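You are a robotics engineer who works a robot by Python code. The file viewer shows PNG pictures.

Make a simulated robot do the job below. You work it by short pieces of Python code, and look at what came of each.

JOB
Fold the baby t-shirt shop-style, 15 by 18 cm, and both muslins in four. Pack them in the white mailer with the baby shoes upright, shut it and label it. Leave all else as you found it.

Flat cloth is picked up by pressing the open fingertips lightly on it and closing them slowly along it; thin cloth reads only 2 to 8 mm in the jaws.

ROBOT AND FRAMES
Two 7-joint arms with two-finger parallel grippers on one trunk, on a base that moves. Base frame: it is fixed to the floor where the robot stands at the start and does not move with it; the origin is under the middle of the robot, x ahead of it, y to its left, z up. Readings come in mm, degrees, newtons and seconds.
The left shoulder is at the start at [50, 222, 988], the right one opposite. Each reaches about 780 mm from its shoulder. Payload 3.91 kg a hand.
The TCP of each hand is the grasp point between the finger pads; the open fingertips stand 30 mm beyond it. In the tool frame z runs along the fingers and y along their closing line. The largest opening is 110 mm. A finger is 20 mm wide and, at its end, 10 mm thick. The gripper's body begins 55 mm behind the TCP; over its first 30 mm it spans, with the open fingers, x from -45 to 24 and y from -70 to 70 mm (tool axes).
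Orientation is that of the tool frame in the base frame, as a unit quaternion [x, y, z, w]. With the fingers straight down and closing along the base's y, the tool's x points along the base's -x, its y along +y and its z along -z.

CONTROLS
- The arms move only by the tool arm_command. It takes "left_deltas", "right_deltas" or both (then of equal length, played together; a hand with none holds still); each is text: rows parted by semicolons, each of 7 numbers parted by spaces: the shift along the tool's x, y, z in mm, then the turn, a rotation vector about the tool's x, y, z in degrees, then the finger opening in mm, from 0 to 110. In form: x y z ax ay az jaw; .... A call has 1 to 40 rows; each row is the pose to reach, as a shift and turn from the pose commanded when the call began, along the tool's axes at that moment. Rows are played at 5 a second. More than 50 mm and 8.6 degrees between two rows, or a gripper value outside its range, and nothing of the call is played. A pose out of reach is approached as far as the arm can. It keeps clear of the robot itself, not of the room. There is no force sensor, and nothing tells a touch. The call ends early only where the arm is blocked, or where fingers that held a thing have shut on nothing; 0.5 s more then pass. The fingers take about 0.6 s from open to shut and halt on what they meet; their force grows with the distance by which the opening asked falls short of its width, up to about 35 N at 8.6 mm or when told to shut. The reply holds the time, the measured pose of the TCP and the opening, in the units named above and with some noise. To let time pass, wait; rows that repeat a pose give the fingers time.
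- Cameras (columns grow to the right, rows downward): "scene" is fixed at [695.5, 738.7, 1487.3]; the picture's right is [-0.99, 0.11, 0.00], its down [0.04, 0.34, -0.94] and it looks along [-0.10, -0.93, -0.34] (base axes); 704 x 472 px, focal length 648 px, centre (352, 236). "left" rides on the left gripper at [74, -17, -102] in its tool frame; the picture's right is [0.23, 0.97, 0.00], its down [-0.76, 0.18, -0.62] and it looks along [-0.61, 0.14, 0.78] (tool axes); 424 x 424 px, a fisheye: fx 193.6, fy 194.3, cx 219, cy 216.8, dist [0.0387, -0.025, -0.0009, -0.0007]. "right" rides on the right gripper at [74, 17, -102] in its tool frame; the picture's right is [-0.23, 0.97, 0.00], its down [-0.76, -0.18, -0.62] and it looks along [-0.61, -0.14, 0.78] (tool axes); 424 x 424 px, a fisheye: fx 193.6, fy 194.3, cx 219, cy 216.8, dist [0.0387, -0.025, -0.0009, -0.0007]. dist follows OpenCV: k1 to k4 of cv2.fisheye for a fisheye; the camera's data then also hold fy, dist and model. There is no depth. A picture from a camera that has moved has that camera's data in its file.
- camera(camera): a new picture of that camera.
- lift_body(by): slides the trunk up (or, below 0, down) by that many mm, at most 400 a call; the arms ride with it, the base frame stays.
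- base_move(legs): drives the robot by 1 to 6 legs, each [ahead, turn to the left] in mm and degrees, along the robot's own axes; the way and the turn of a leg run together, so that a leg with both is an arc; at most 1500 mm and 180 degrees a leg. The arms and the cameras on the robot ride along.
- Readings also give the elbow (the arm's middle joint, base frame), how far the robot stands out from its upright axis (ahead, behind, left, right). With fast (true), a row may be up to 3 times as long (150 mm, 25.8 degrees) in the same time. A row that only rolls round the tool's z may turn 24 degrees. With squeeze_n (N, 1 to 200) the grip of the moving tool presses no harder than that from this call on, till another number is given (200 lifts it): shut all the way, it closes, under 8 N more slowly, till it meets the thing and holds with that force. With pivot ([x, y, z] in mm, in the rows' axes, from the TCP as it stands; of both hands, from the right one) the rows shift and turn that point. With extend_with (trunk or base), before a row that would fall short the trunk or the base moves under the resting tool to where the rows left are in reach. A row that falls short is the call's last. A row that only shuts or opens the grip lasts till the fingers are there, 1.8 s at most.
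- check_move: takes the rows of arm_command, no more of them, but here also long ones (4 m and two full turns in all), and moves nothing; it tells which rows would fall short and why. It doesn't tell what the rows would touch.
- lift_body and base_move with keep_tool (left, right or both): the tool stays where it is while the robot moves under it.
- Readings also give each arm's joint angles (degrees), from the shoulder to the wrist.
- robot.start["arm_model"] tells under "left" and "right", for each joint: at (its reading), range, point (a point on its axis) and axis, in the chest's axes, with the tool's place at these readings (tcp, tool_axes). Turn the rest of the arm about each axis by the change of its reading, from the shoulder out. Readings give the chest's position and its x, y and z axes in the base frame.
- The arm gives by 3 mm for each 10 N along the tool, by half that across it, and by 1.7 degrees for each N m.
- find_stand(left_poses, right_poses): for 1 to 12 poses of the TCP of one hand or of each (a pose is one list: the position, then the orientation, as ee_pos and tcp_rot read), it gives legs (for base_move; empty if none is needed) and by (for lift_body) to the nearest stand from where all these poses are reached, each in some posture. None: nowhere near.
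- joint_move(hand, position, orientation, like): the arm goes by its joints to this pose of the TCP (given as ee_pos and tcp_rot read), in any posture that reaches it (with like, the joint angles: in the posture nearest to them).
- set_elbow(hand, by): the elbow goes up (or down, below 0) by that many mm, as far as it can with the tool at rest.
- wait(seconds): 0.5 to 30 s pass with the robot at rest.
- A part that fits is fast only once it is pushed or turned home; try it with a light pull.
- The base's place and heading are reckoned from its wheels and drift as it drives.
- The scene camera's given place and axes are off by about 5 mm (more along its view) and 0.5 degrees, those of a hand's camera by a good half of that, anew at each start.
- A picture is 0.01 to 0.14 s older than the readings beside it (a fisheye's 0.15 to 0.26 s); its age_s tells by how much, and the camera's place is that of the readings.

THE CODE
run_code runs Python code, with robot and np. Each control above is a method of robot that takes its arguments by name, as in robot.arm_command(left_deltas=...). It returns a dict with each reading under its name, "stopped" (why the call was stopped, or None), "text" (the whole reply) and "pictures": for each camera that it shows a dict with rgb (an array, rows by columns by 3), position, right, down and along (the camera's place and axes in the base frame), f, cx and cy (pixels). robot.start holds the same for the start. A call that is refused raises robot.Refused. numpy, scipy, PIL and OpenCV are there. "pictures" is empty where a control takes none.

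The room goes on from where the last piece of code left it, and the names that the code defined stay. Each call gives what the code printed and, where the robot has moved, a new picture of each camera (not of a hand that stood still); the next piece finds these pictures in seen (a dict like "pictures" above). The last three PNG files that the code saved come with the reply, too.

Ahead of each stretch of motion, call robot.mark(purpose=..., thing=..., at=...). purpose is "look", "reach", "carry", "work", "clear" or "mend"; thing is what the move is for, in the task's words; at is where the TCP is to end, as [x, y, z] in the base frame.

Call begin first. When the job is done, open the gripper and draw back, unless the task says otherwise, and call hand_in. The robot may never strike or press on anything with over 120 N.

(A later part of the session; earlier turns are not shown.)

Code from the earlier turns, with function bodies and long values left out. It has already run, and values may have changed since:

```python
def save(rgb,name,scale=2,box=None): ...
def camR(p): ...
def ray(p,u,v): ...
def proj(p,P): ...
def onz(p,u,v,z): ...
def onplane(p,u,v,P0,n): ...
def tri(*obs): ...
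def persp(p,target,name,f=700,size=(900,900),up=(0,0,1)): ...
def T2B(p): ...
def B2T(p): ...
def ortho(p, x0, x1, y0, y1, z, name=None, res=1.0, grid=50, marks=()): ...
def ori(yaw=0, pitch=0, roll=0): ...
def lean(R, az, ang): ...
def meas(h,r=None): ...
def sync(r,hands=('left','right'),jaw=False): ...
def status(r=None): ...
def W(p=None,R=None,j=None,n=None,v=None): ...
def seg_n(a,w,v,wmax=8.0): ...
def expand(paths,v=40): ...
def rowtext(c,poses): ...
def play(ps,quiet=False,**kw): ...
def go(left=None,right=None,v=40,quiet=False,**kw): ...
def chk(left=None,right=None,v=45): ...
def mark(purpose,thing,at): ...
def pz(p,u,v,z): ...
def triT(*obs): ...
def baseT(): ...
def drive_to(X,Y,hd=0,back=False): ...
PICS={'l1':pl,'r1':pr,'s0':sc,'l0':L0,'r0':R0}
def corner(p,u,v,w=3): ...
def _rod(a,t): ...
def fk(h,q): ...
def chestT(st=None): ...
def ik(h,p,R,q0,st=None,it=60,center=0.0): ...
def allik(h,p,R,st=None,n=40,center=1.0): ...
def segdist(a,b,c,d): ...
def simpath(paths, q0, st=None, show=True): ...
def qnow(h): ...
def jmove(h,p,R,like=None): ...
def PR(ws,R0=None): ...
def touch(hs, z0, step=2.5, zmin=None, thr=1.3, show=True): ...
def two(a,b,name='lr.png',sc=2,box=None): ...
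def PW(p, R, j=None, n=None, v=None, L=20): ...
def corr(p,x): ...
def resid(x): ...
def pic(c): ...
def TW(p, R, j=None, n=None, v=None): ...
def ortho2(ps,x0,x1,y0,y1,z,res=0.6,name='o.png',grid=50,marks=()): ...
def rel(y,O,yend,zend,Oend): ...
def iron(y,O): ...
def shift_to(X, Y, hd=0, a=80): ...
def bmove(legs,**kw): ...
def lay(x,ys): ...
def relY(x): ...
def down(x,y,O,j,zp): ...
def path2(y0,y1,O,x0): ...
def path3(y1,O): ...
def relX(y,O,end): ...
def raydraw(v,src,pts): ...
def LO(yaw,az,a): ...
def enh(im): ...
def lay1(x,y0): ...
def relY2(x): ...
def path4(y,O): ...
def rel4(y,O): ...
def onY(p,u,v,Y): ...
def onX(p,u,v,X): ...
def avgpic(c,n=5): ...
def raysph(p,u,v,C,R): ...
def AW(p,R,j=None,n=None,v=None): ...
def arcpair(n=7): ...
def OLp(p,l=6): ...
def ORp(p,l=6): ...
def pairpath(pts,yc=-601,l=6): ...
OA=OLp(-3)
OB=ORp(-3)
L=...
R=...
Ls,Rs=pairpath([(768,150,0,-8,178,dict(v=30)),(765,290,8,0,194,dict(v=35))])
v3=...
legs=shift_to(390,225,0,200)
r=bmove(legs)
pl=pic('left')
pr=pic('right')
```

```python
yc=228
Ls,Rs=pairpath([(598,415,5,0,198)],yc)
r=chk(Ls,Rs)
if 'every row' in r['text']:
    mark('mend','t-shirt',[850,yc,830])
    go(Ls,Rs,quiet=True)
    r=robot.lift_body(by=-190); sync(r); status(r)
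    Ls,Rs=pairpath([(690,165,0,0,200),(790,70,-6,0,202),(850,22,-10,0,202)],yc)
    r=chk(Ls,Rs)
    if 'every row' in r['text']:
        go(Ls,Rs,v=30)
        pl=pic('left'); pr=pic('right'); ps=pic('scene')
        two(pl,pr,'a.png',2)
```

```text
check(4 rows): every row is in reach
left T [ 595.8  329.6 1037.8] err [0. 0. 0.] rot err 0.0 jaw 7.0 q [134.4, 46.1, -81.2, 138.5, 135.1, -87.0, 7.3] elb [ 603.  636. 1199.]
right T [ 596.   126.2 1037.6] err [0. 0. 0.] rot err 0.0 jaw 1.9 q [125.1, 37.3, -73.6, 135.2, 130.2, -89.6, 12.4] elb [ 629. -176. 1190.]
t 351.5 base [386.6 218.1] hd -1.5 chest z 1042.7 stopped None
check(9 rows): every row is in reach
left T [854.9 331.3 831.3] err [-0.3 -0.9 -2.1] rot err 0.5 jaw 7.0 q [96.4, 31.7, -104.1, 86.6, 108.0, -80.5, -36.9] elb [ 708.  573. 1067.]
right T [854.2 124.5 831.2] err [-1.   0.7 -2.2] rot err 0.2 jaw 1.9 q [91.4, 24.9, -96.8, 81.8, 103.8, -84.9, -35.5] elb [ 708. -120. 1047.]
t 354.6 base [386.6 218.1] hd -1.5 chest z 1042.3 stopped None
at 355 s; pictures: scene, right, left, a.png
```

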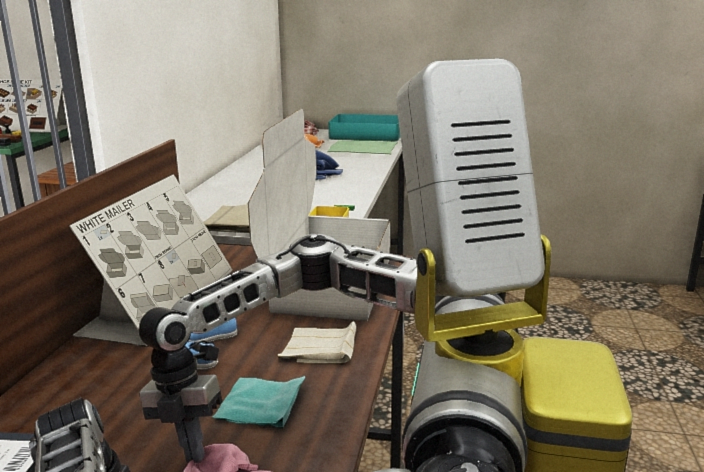

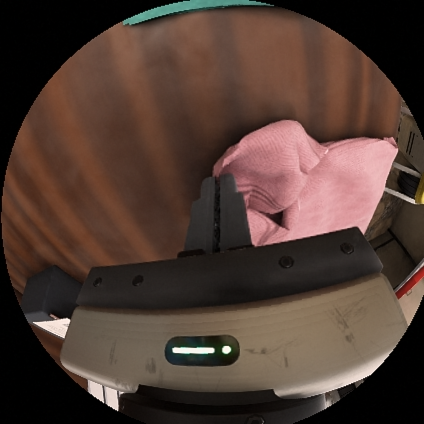

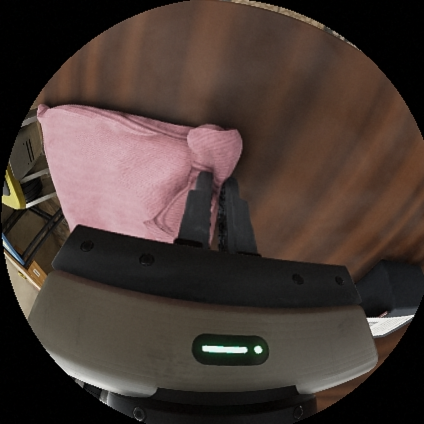

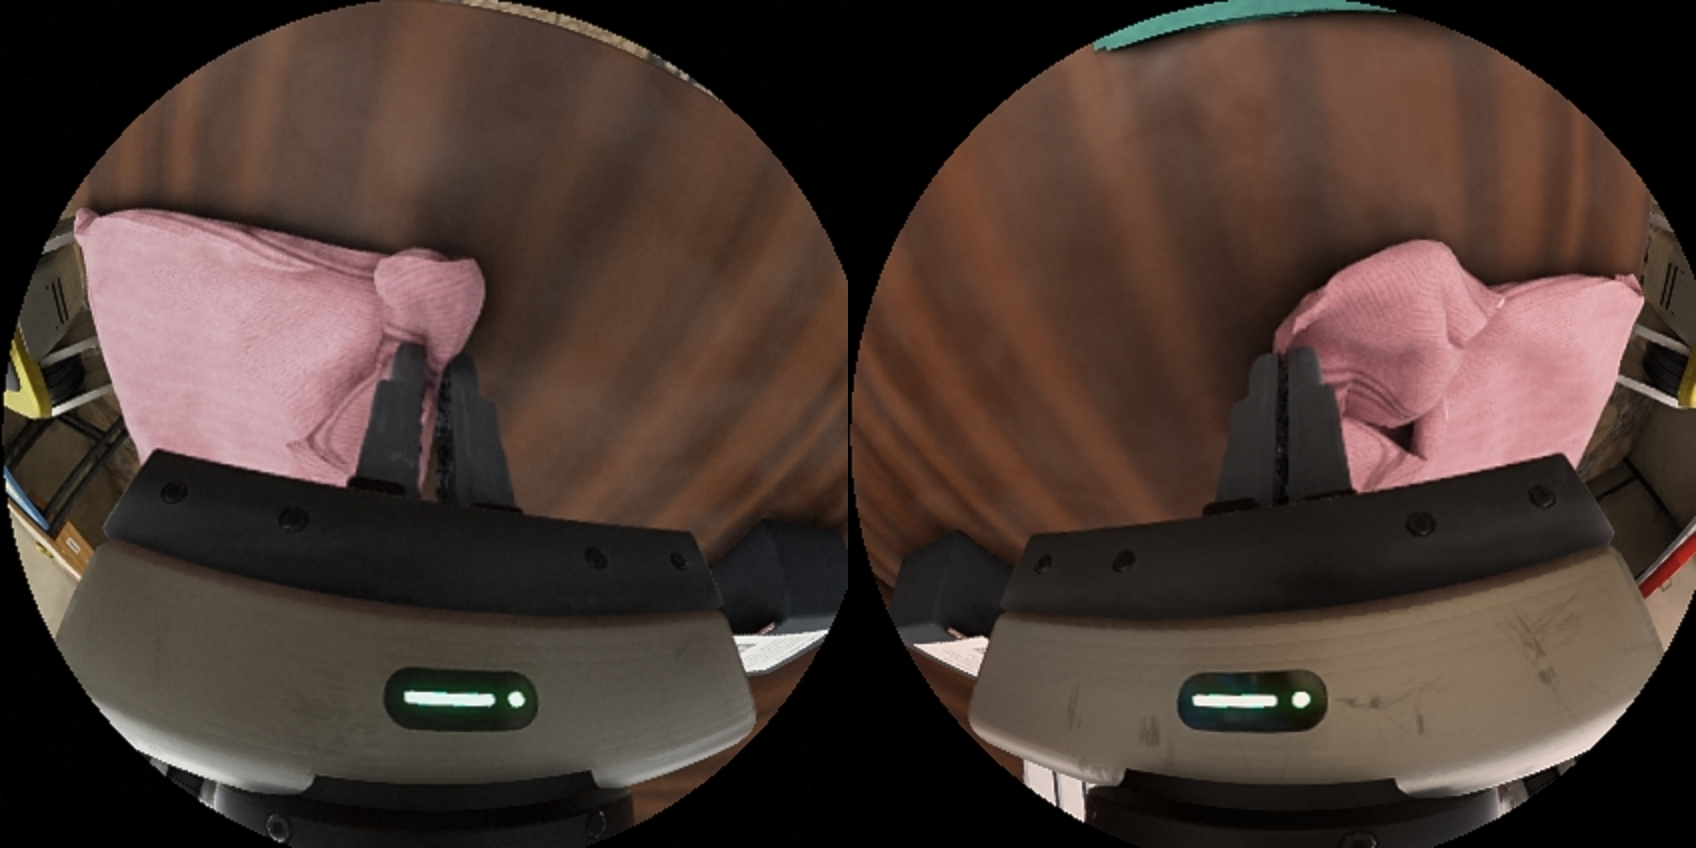

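```python
print(onY(v3,440,205,-504),onY(v3,430,630,-475),onY(v3,490,557,-730))
ortho2([pl,pr],560,900,40,420,784,res=0.6,grid=20)
v=persp(pl,T2B([600,330,780]),'a.png',f=900,size=(700,700))
v2=persp(pr,T2B([600,130,780]),'b.png',f=900,size=(700,700))
```

```text
[ 760.5 -504.  1220.6] [ 760.4 -475.   977.7] [ 774.9 -730.   938.9]
at 355 s; pictures: o.png, a.png, b.png
```

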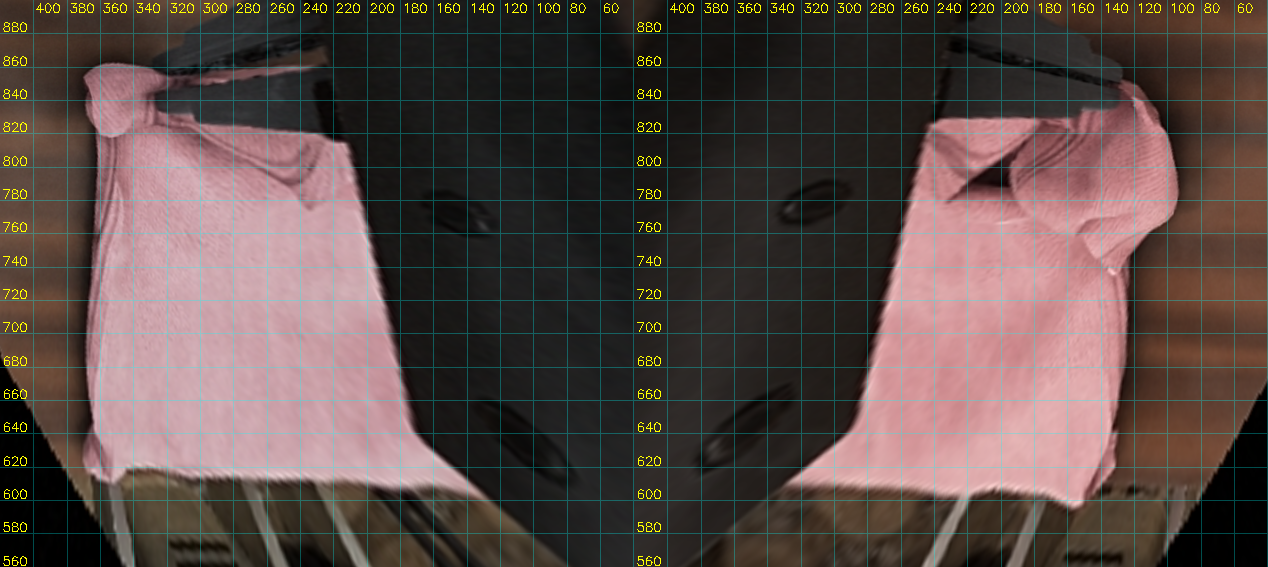

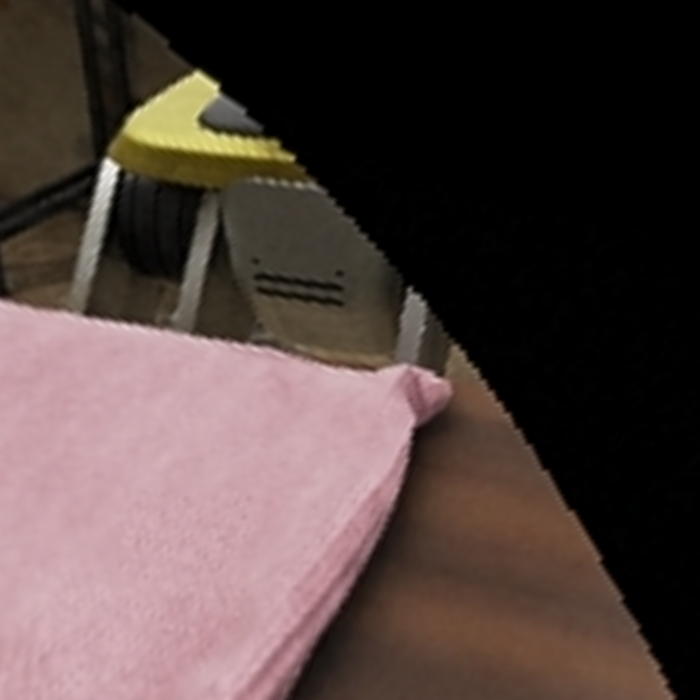

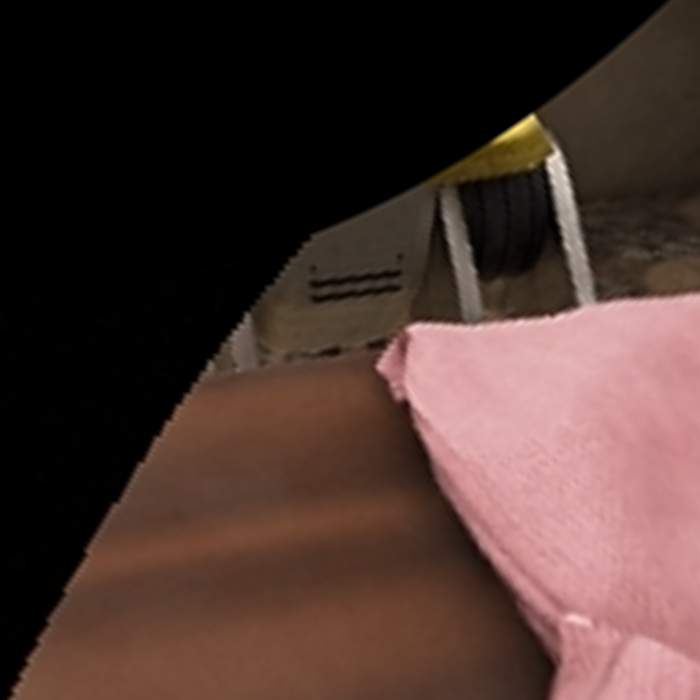

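```python
Ls,Rs=pairpath([(856,18,-10,0,202,dict(j=34,n=2)),(900,24,-6,0,206,dict(j=40,v=18)),(890,90,0,0,210,dict(j=70)),(770,215,0,0,200,dict(j=100))],yc)
r=chk(Ls,Rs)
if 'every row' in r['text']:
    mark('mend','t-shirt',[770,yc,1030])
    go(Ls,Rs)
    pl=avgpic('left',3); pr=avgpic('right',3); PICS['l26']=pl;PICS['r26']=pr
    ortho2([pl,pr],540,1000,0,460,786,res=0.55,grid=50)
```

```text
check(11 rows): every row is in reach
left T [ 770.5  331.1 1025.4] err [ 0.5 -0.1 -1.4] rot err 0.2 jaw 100.2 q [120.0, 40.3, -93.0, 107.2, 119.0, -92.9, -20.2] elb [ 655.  611. 1162.]
right T [ 769.5  124.9 1025. ] err [-0.5  0.  -1.8] rot err 0.3 jaw 99.8 q [112.7, 33.0, -84.4, 103.7, 114.8, -96.5, -17.1] elb [ 668. -157. 1145.]
t 357.5 base [386.6 218.1] hd -1.5 chest z 1042.7 stopped None
at 357 s; pictures: scene, right, left, o.png
```

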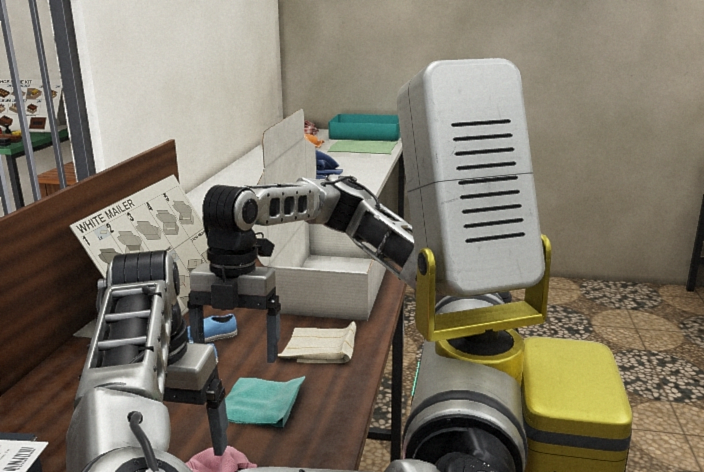

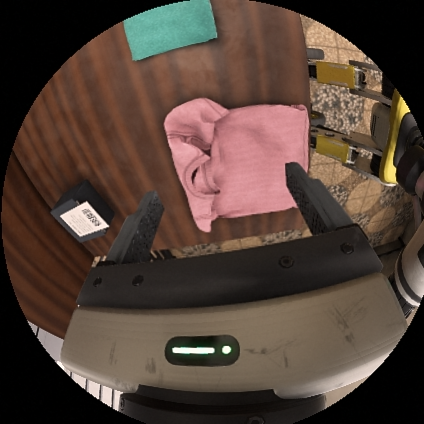

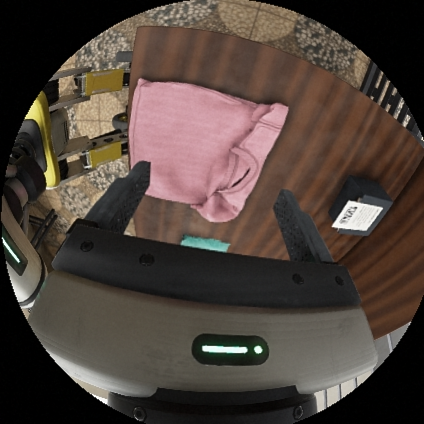

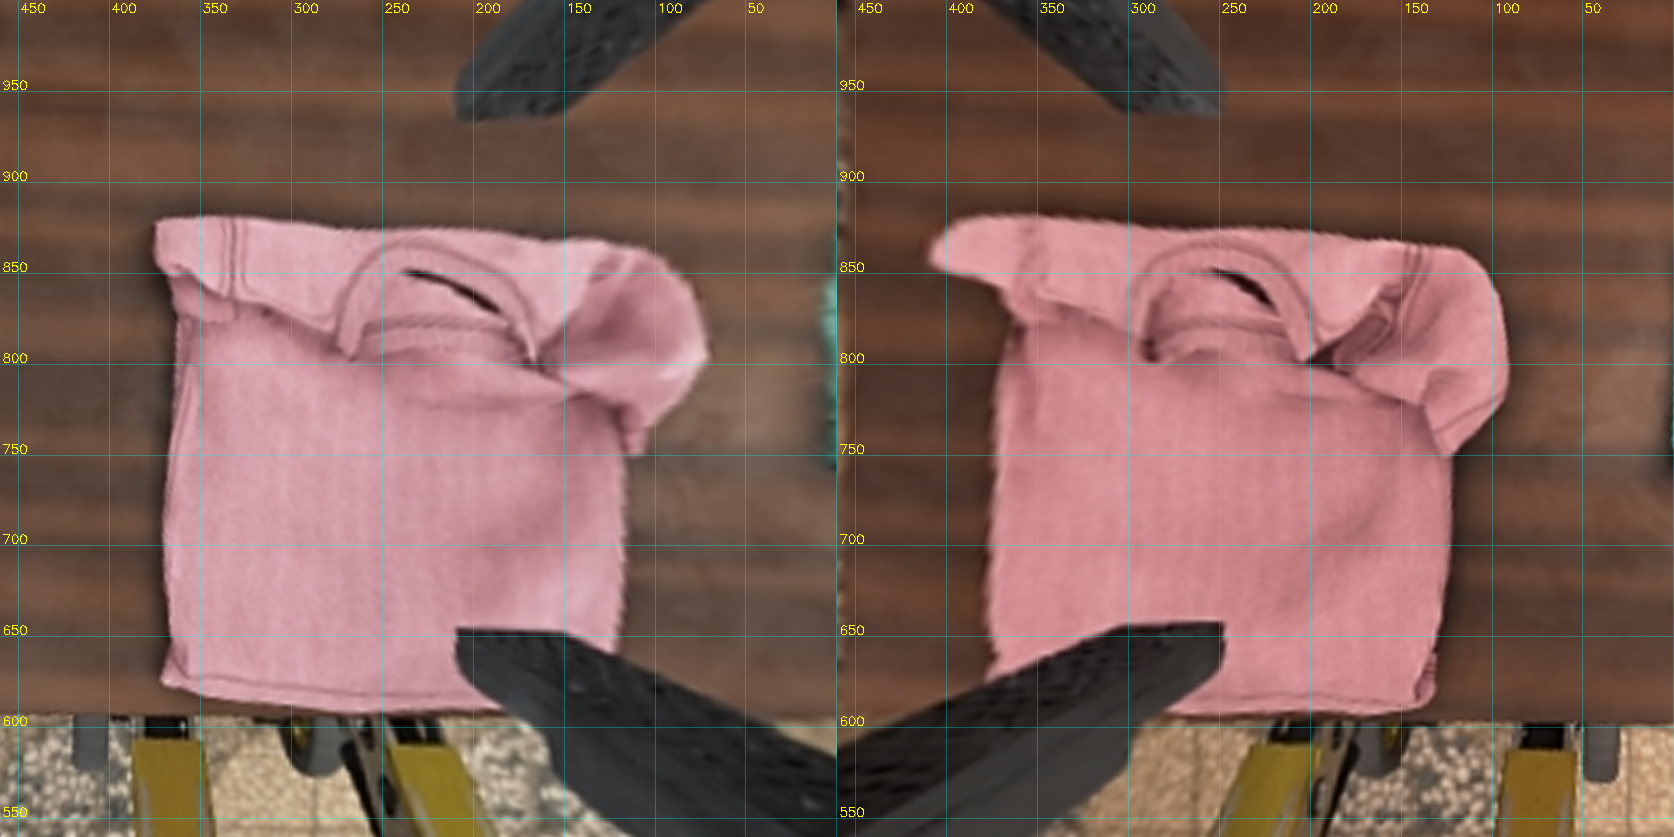

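```python
OA=OLp(0); OB=ORp(0)
L=[TW([650,346,40],OA,37),TW([649,346,6],OA,v=17),TW([649,346,-1.5],OA,n=2),W(n=1),W(j=0,n=7),W(n=1),TW([655,346,45],OA,v=20)]
R=[TW([638,152,40],OB,37),TW([637,152,6],OB,v=17),TW([637,152,-1.5],OB,n=2),W(n=1),W(j=0,n=7),W(n=1),TW([650,152,45],OB,v=20)]
r=chk(L,R)
if 'every row' in r['text']:
    mark('mend','t-shirt',[649,346,812])
    go(L,R)
```

```text
check(22 rows): every row is in reach
left T [655.1 349.1 856.1] err [ 0.1  0.  -0.7] rot err 0.4 jaw 3.7 q [107.4, 50.8, -107.1, 143.0, 93.9, -73.3, 1.2] elb [ 643.  653. 1097.]
right T [649.6 148.1 855.9] err [-0.4 -0.8 -0.9] rot err 0.3 jaw 3.8 q [99.9, 32.7, -98.5, 136.3, 92.4, -75.8, 11.3] elb [ 686. -155. 1084.]
t 367.8 base [386.6 218.1] hd -1.5 chest z 1042.3 stopped None
at 368 s; pictures: scene, right, left
```

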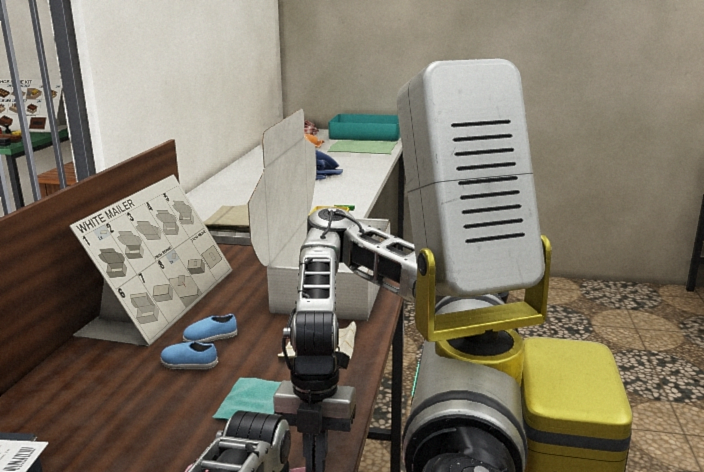

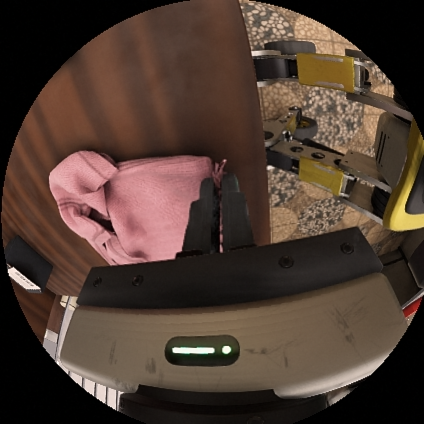

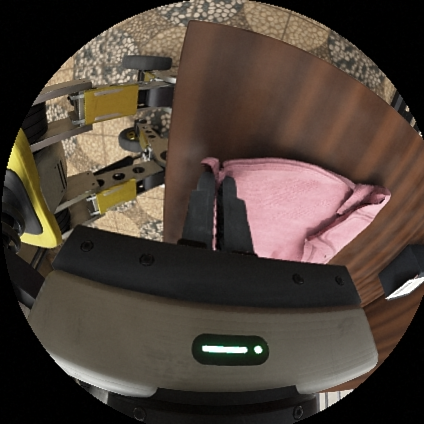

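```python
yc=240
Ls,Rs=pairpath([(770,210,12,6,197),(900,340,30,0,198),(975,350,36,0,198)],yc)
r=chk(Ls,Rs)
if 'every row' in r['text']:
    mark('mend','t-shirt',Ls[-1]['p'])
    go(Ls,Rs,v=35)
    pl=pic('left'); pr=pic('right'); ps=pic('scene'); two(pl,pr,'a.png',2)
```

```text
check(11 rows): every row is in reach
left T [ 958.1  341.4 1154.1] err [ 0.6 -0.8 -2. ] rot err 0.3 jaw 3.5 q [124.8, 28.7, -93.0, 74.7, 93.7, -82.6, -43.4] elb [ 669.  559. 1197.]
right T [ 957.   138.3 1154.7] err [-0.4  0.4 -1.4] rot err 0.5 jaw 3.7 q [120.9, 18.2, -86.7, 68.2, 89.7, -84.8, -41.8] elb [ 678.  -85. 1192.]
t 371.2 base [386.6 218.1] hd -1.5 chest z 1043.0 stopped None
at 371 s; pictures: scene, right, left, a.png
```

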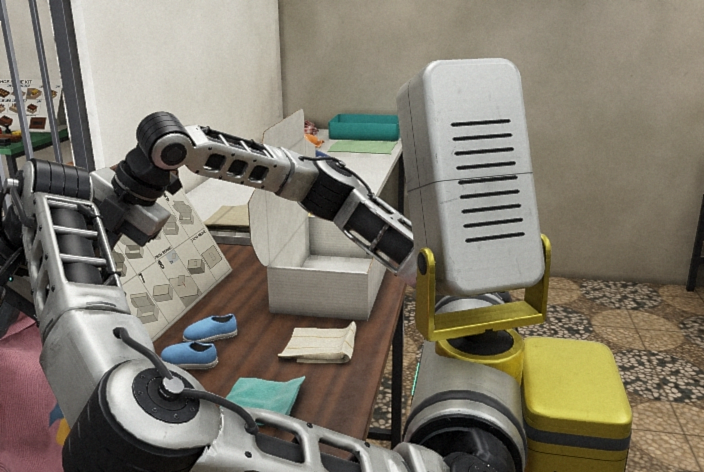

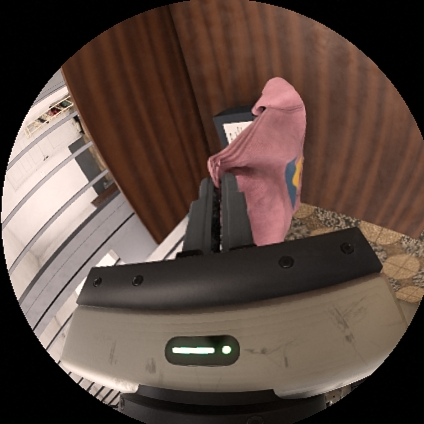

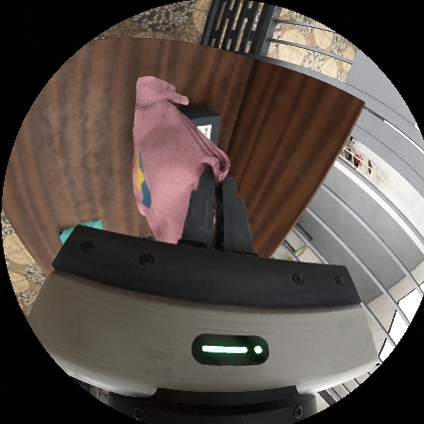

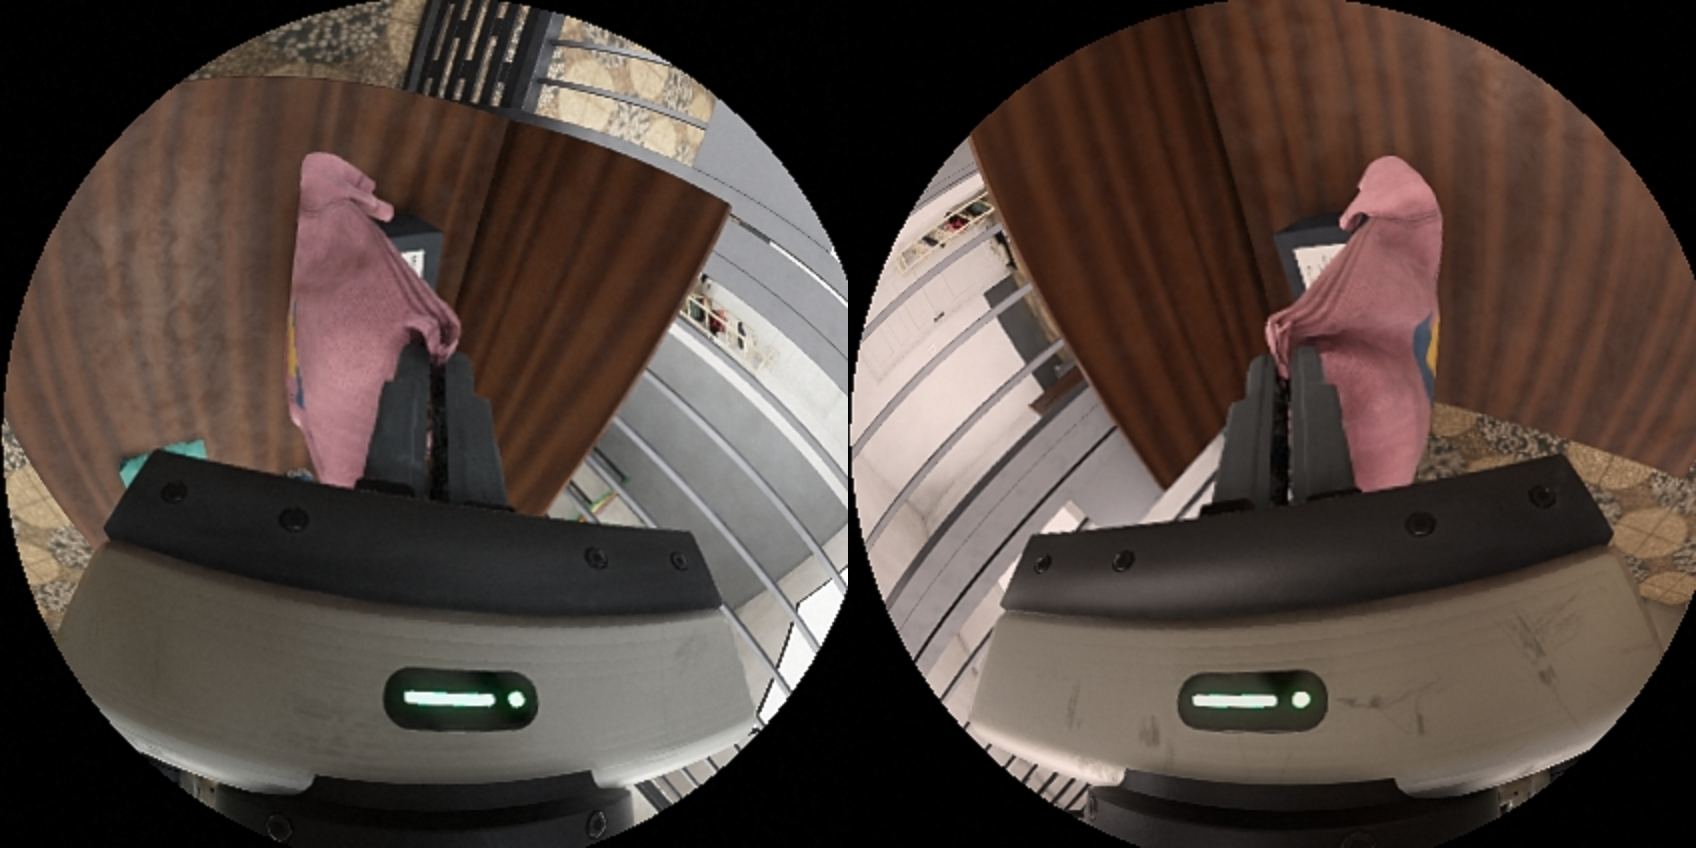

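```python
Ls,Rs=pairpath([(955,300,32,0,198),(800,172,18,0,198),(665,48,6,0,198),(620,12,0,0,198,dict(v=20))],yc)
r=chk(Ls,Rs)
if 'every row' in r['text']:
    mark('mend','t-shirt',Ls[-1]['p'])
    go(Ls,Rs,v=30)
    pl=pic('left'); pr=pic('right'); two(pl,pr,'a.png',2)
    ortho2([pl,pr],540,1000,0,460,786,res=0.6,grid=50)
```

```text
check(14 rows): left hand would fall short: row 11, 12, 13, 14 (row 11: joint 4 at its end (1 is at the shoulder); short by 11.0 mm and 1.0 degrees; the last pose is in reach with the trunk moved by 100.0 mm; with extend_with the robot looks for a place from which the rows are in reach)
at 374 s; pictures: scene
```

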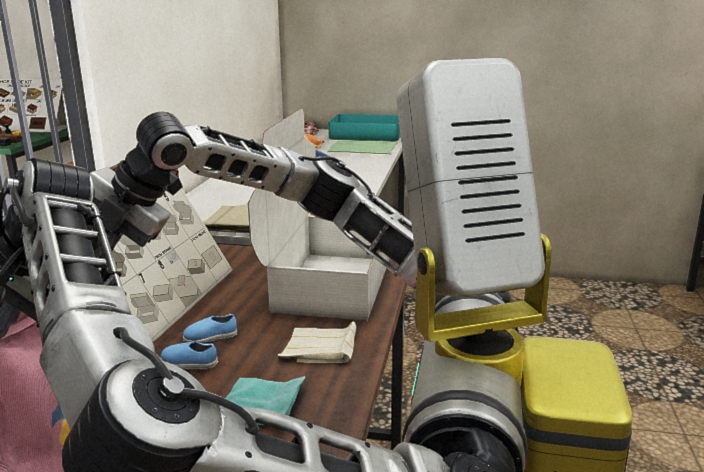

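```python
yc=232
Ls,Rs=pairpath([(955,300,32,4,198),(800,172,10,0,198),(665,48,-8,0,198),(620,12,-14,0,198,dict(v=20))],yc)
r=chk(Ls,Rs)
if 'every row' in r['text']:
    mark('mend','t-shirt',Ls[-1]['p'])
    go(Ls,Rs,v=30)
    pl=pic('left'); pr=pic('right'); two(pl,pr,'a.png',2)
    ortho2([pl,pr],540,1000,0,460,786,res=0.6,grid=50)
```

```text
check(14 rows): every row is in reach
left T [627.1 334.3 821.2] err [-0.1  0.1 -1.7] rot err 0.5 jaw 3.5 q [99.2, 46.1, -109.2, 137.8, 99.6, -70.7, -1.2] elb [ 666.  635. 1071.]
right T [627.  129.6 821.6] err [-0.2 -0.2 -1.3] rot err 0.4 jaw 3.5 q [91.9, 37.4, -100.8, 133.2, 98.5, -74.8, 2.4] elb [ 677. -176. 1047.]
t 377.7 base [386.6 218.1] hd -1.5 chest z 1042.6 stopped None
at 378 s; pictures: scene, right, left, a.png, o.png
```

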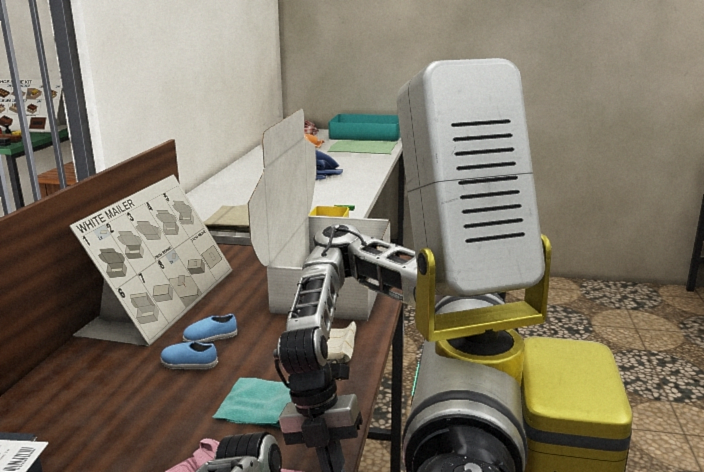

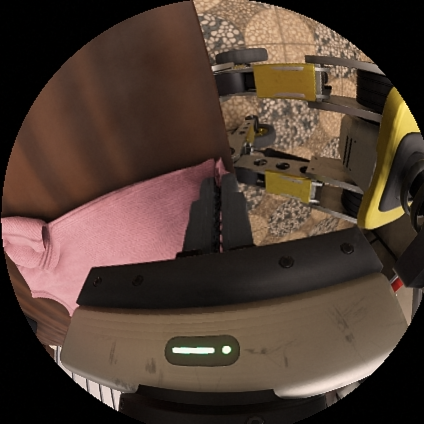

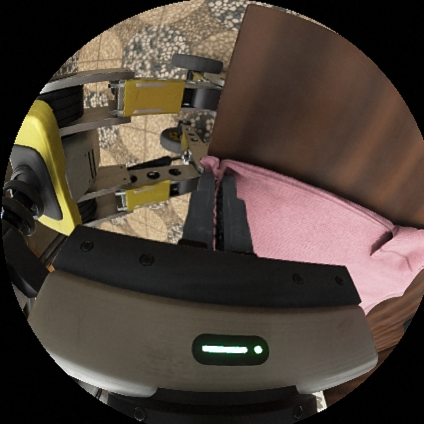

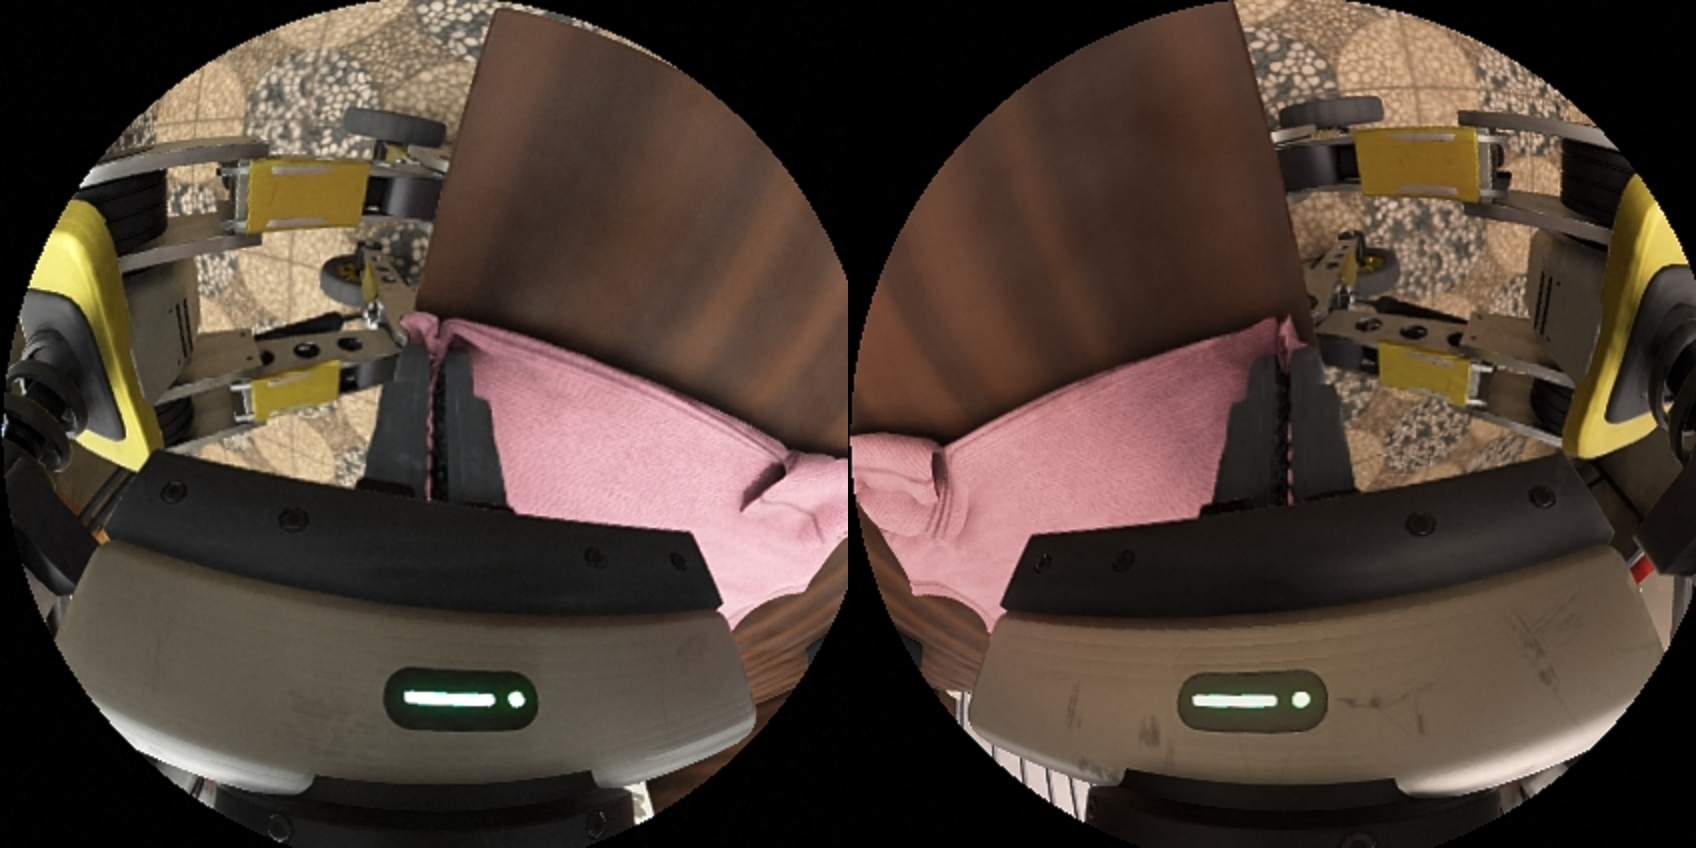

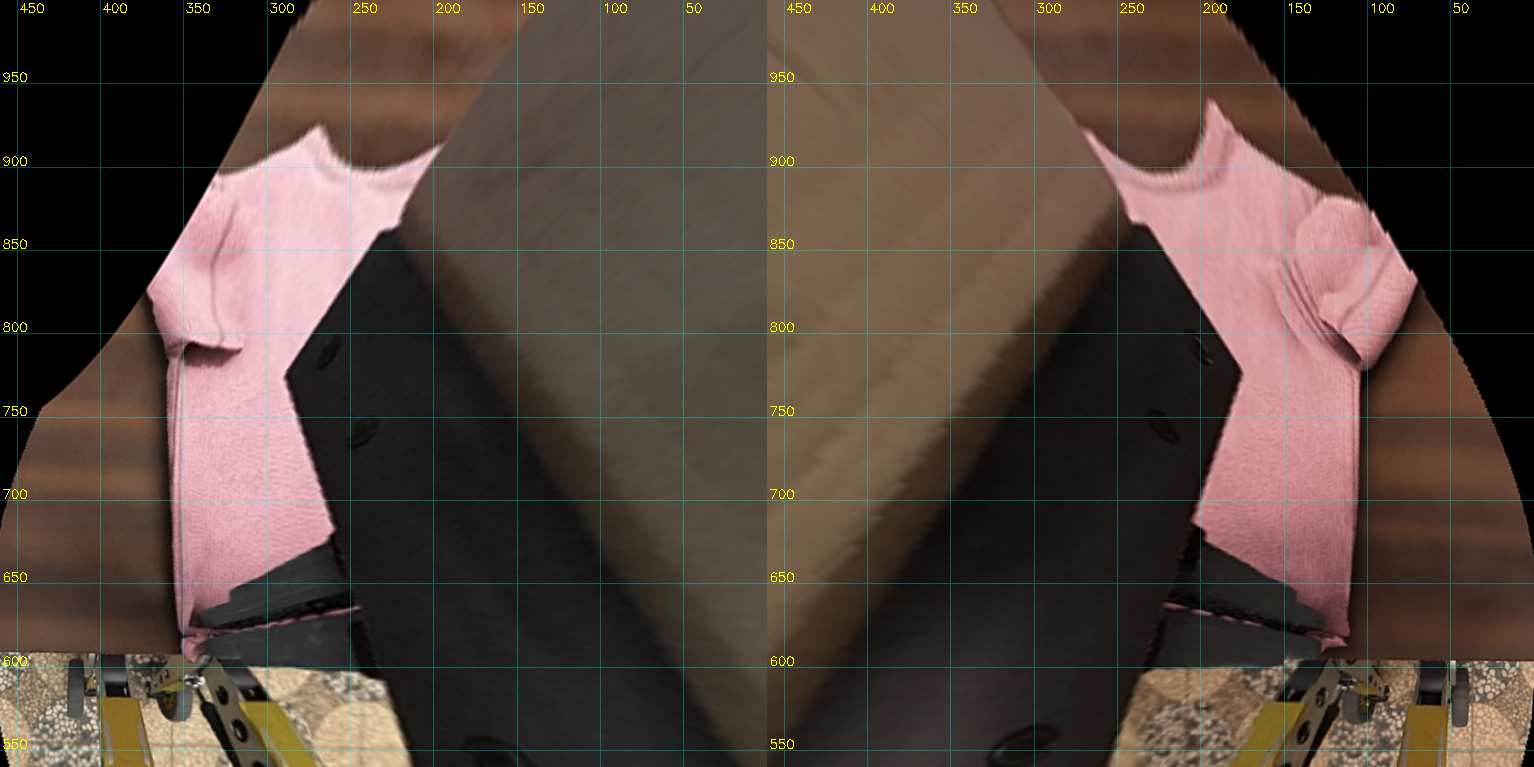

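```python
Ls,Rs=pairpath([(606,7,-16,0,198,dict(j=30,n=3)),(580,7,-22,0,202,dict(j=32,v=13)),(590,60,-20,0,202,dict(j=50)),(730,200,-4,0,202,dict(j=100))],yc)
r=chk(Ls,Rs)
if 'every row' in r['text']:
    mark('mend','t-shirt',Ls[-1]['p'])
    go(Ls,Rs)
    pl=avgpic('left',3); pr=avgpic('right',3); PICS['l27']=pl;PICS['r27']=pr
    ortho2([pl,pr],540,1000,0,460,786,res=0.55,grid=50)
```

```text
check(12 rows): every row is in reach
left T [ 732.4  336.5 1010.5] err [ 0.3  0.3 -1.3] rot err 0.4 jaw 99.5 q [119.2, 43.4, -92.6, 114.3, 122.5, -92.6, -16.1] elb [ 649.  624. 1155.]
right T [ 732.1  128.2 1010.8] err [ 0.1  0.4 -1. ] rot err 0.3 jaw 100.5 q [111.6, 34.3, -84.2, 110.0, 118.8, -95.4, -11.8] elb [ 667. -162. 1140.]
t 380.7 base [386.6 218.1] hd -1.5 chest z 1043.4 stopped None
at 381 s; pictures: scene, right, left, o.png
```

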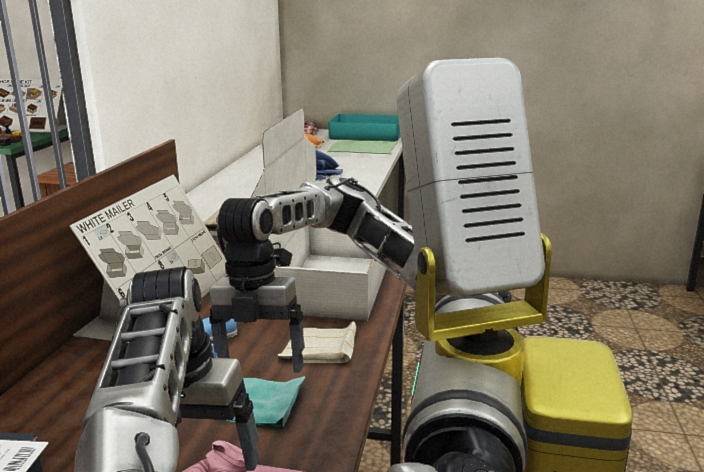

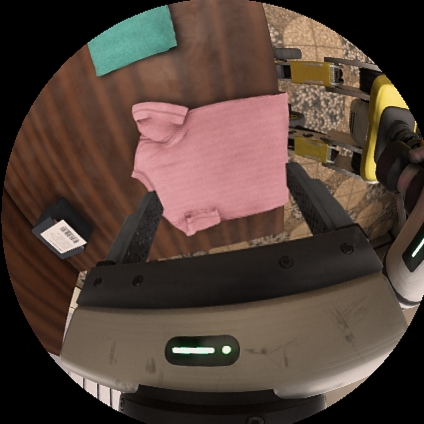

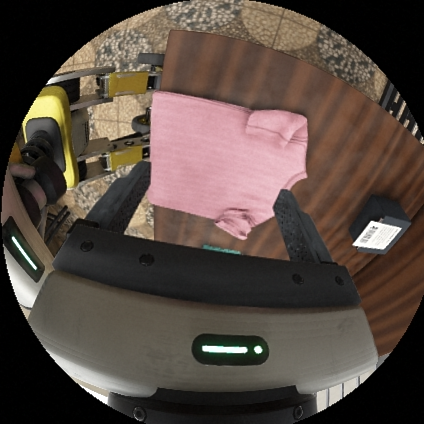

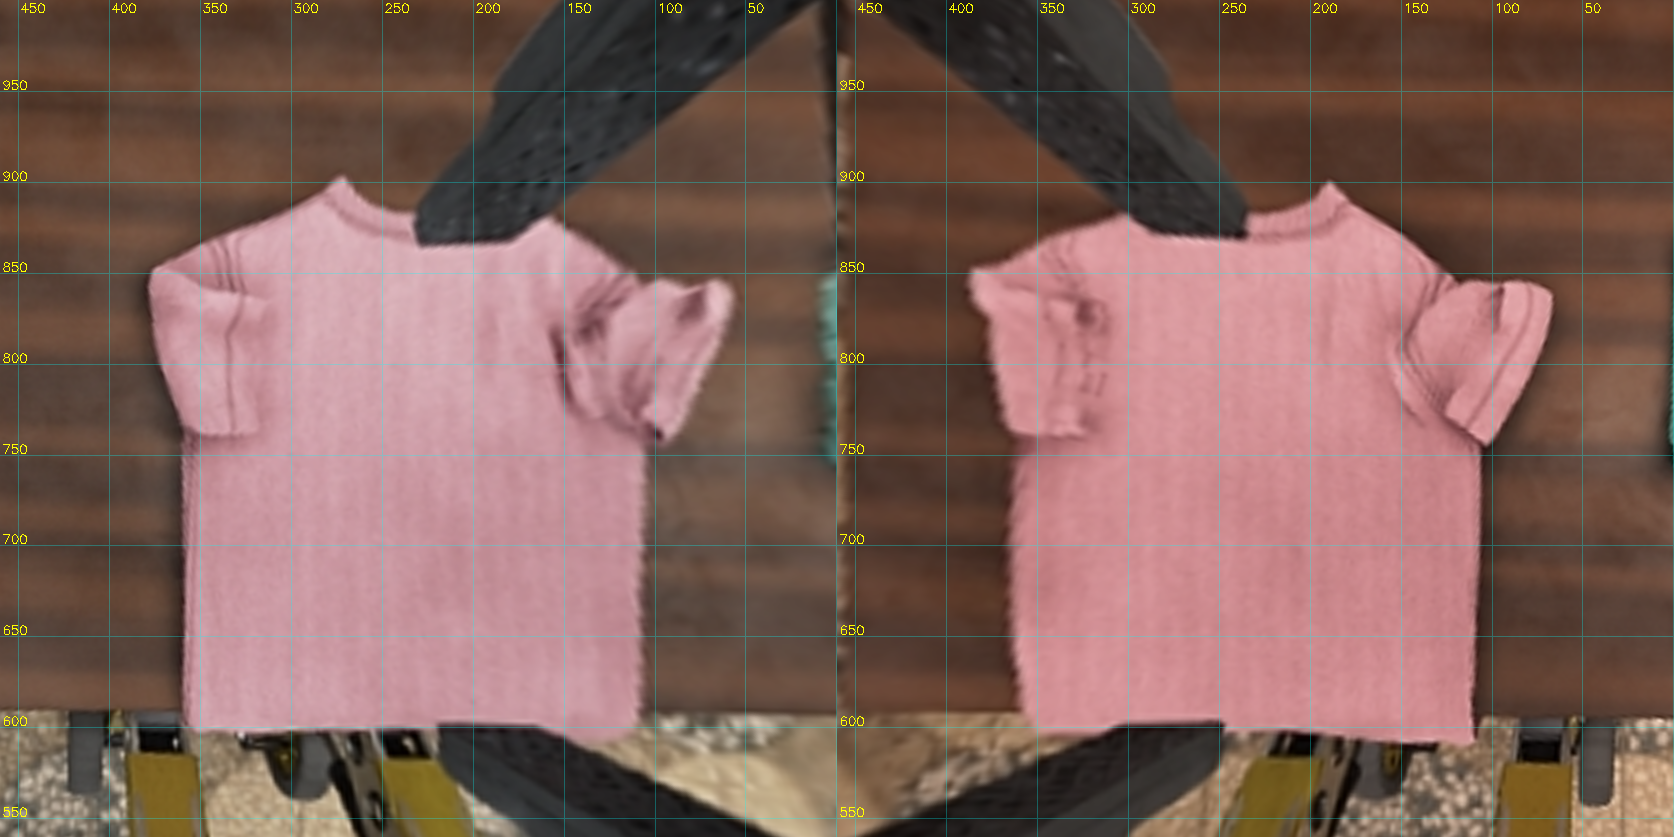

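```python
Ls,Rs=pairpath([(848,35,4,0,112,dict(j=0)),(850,8,4,0,112,dict(v=14)),(852,2,4,0,112,dict(n=1)),(926,2.5,4,0,112,dict(v=15)),(926,30,4,0,112),(800,200,4,0,180,dict(j=90))],233)
r=chk(Ls,Rs)
if 'every row' in r['text']:
    mark('mend','t-shirt',[926,233,814])
    go(Ls,Rs)
    pl=avgpic('left',3); pr=avgpic('right',3); PICS['l28']=pl;PICS['r28']=pr
    ortho2([pl,pr],570,1030,0,460,786,res=0.55,grid=50)
```

```text
check(19 rows): every row is in reach
left T [ 797.4  326.1 1010.1] err [-0.5 -0.  -1.7] rot err 0.2 jaw 90.1 q [117.3, 39.0, -93.6, 105.7, 112.5, -90.1, -21.4] elb [ 664.  606. 1154.]
right T [ 797.6  139.9 1010.4] err [-0.3  0.  -1.4] rot err 0.2 jaw 90.1 q [110.8, 29.9, -85.9, 100.6, 108.8, -93.5, -18.6] elb [ 679. -142. 1139.]
t 385.4 base [386.6 218.1] hd -1.5 chest z 1042.9 stopped None
at 385 s; pictures: scene, right, left, o.png
```

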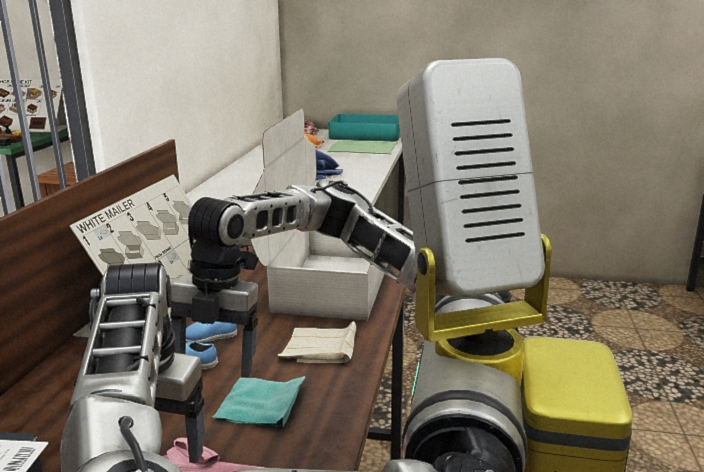

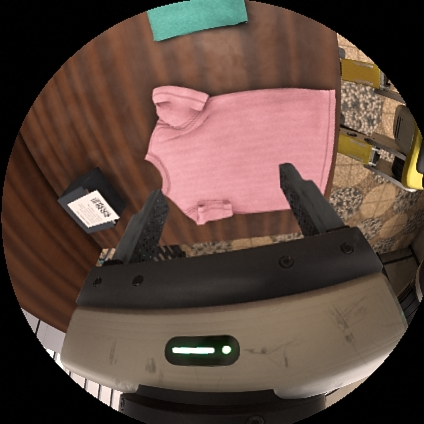

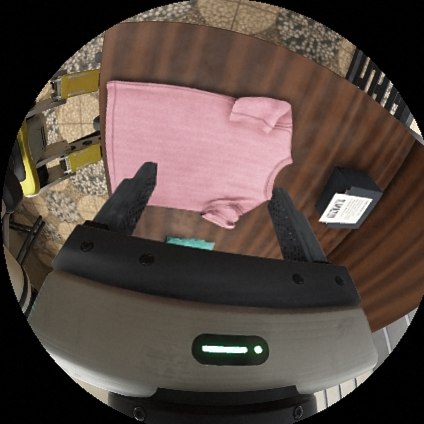

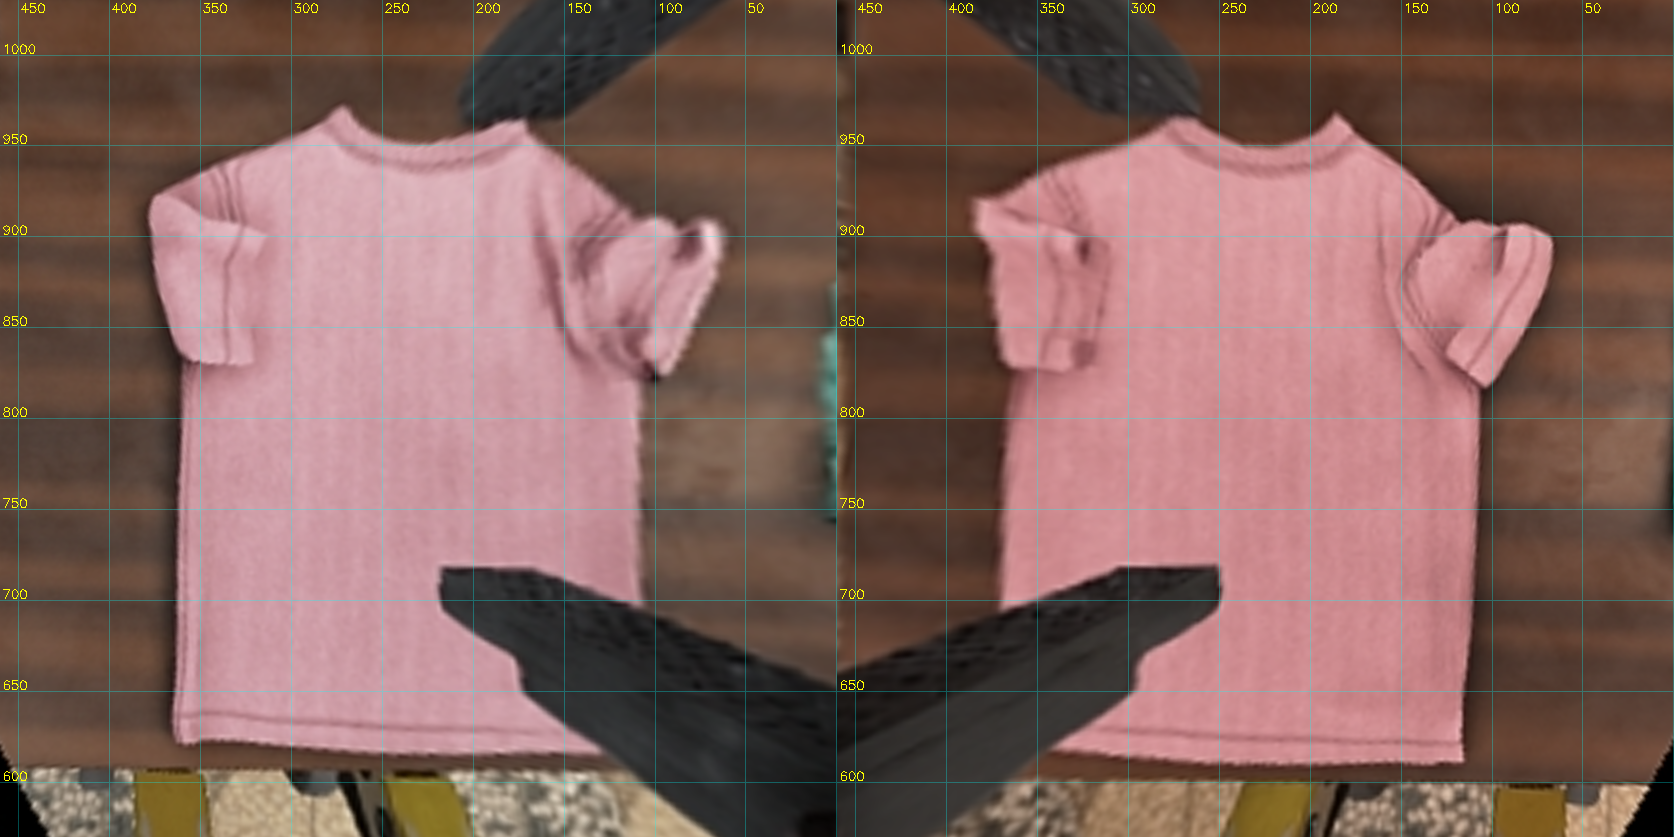

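```python
ON=lambda r=0: ori(0,-4,r); OF=lambda r=0: ori(0,10,r)
L=[TW([690,345,130],ori(-40,-2,0),50),TW([646,341,35],ON(),34),TW([646,341,6],ON(),v=15),TW([646,341,-1.5],ON(),n=2),W(n=1),W(j=0,n=7),W(n=1),TW([646,336,16],ON(4),n=2)]
R=[TW([868,240,150],ori(45,8,0),50),TW([868,341,45],OF(),33),TW([868,341,14],OF(),v=15),TW([868,341,8],OF(),n=2),W(n=1),W(j=0,n=7),W(n=1),TW([868,330,32],OF(),n=2)]
r=chk(L,R)
ps_=expand({'left':L,'right':R})
simpath({h:ps_[h][:16:2] for h in ps_},{'left':qnow('left'),'right':qnow('right')})
```

```text
check(29 rows): every row is in reach
0  l e0 q[122, 40, -100, 109, 115, -87, -13] el[654, 608, 1170] r e0 q[118, 27, -97, 98, 114, -86, -15] el[672, -127, 1171] d190
1  l e0 q[122, 41, -101, 117, 115, -86, 6] el[650, 615, 1167] r e0 q[115, 21, -97, 92, 111, -84, -2] el[689, -100, 1162] d178
2  l e0 q[122, 42, -101, 124, 114, -86, 25] el[649, 620, 1161] r e0 q[112, 15, -96, 85, 109, -84, 10] el[703, -70, 1150] d182
3  l e0 q[120, 44, -101, 130, 114, -86, 44] el[649, 624, 1153] r e0 q[109, 9, -96, 77, 106, -84, 21] el[713, -37, 1138] d194
4  l e0 q[113, 44, -101, 134, 109, -84, 62] el[659, 626, 1130] r e0 q[104, 2, -96, 75, 99, -82, 40] el[722, -6, 1115] d175
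5  l e1 q[107, 44, -100, 137, 103, -83, 79] el[668, 626, 1104] r e0 q[99, -5, -95, 69, 92, -83, 57] el[725, 32, 1086] d163
6  l e2 q[99, 44, -101, 139, 95, -82, 95] el[674, 626, 1075] r e1 q[91, -13, -91, 60, 82, -86, 72] el[720, 73, 1048] d153
7  l e2 q[94, 44, -101, 139, 91, -82, 96] el[676, 625, 1057] r e1 q[88, -13, -91, 60, 79, -85, 72] el[720, 73, 1032] d153
at 385 s; pictures: scene
```

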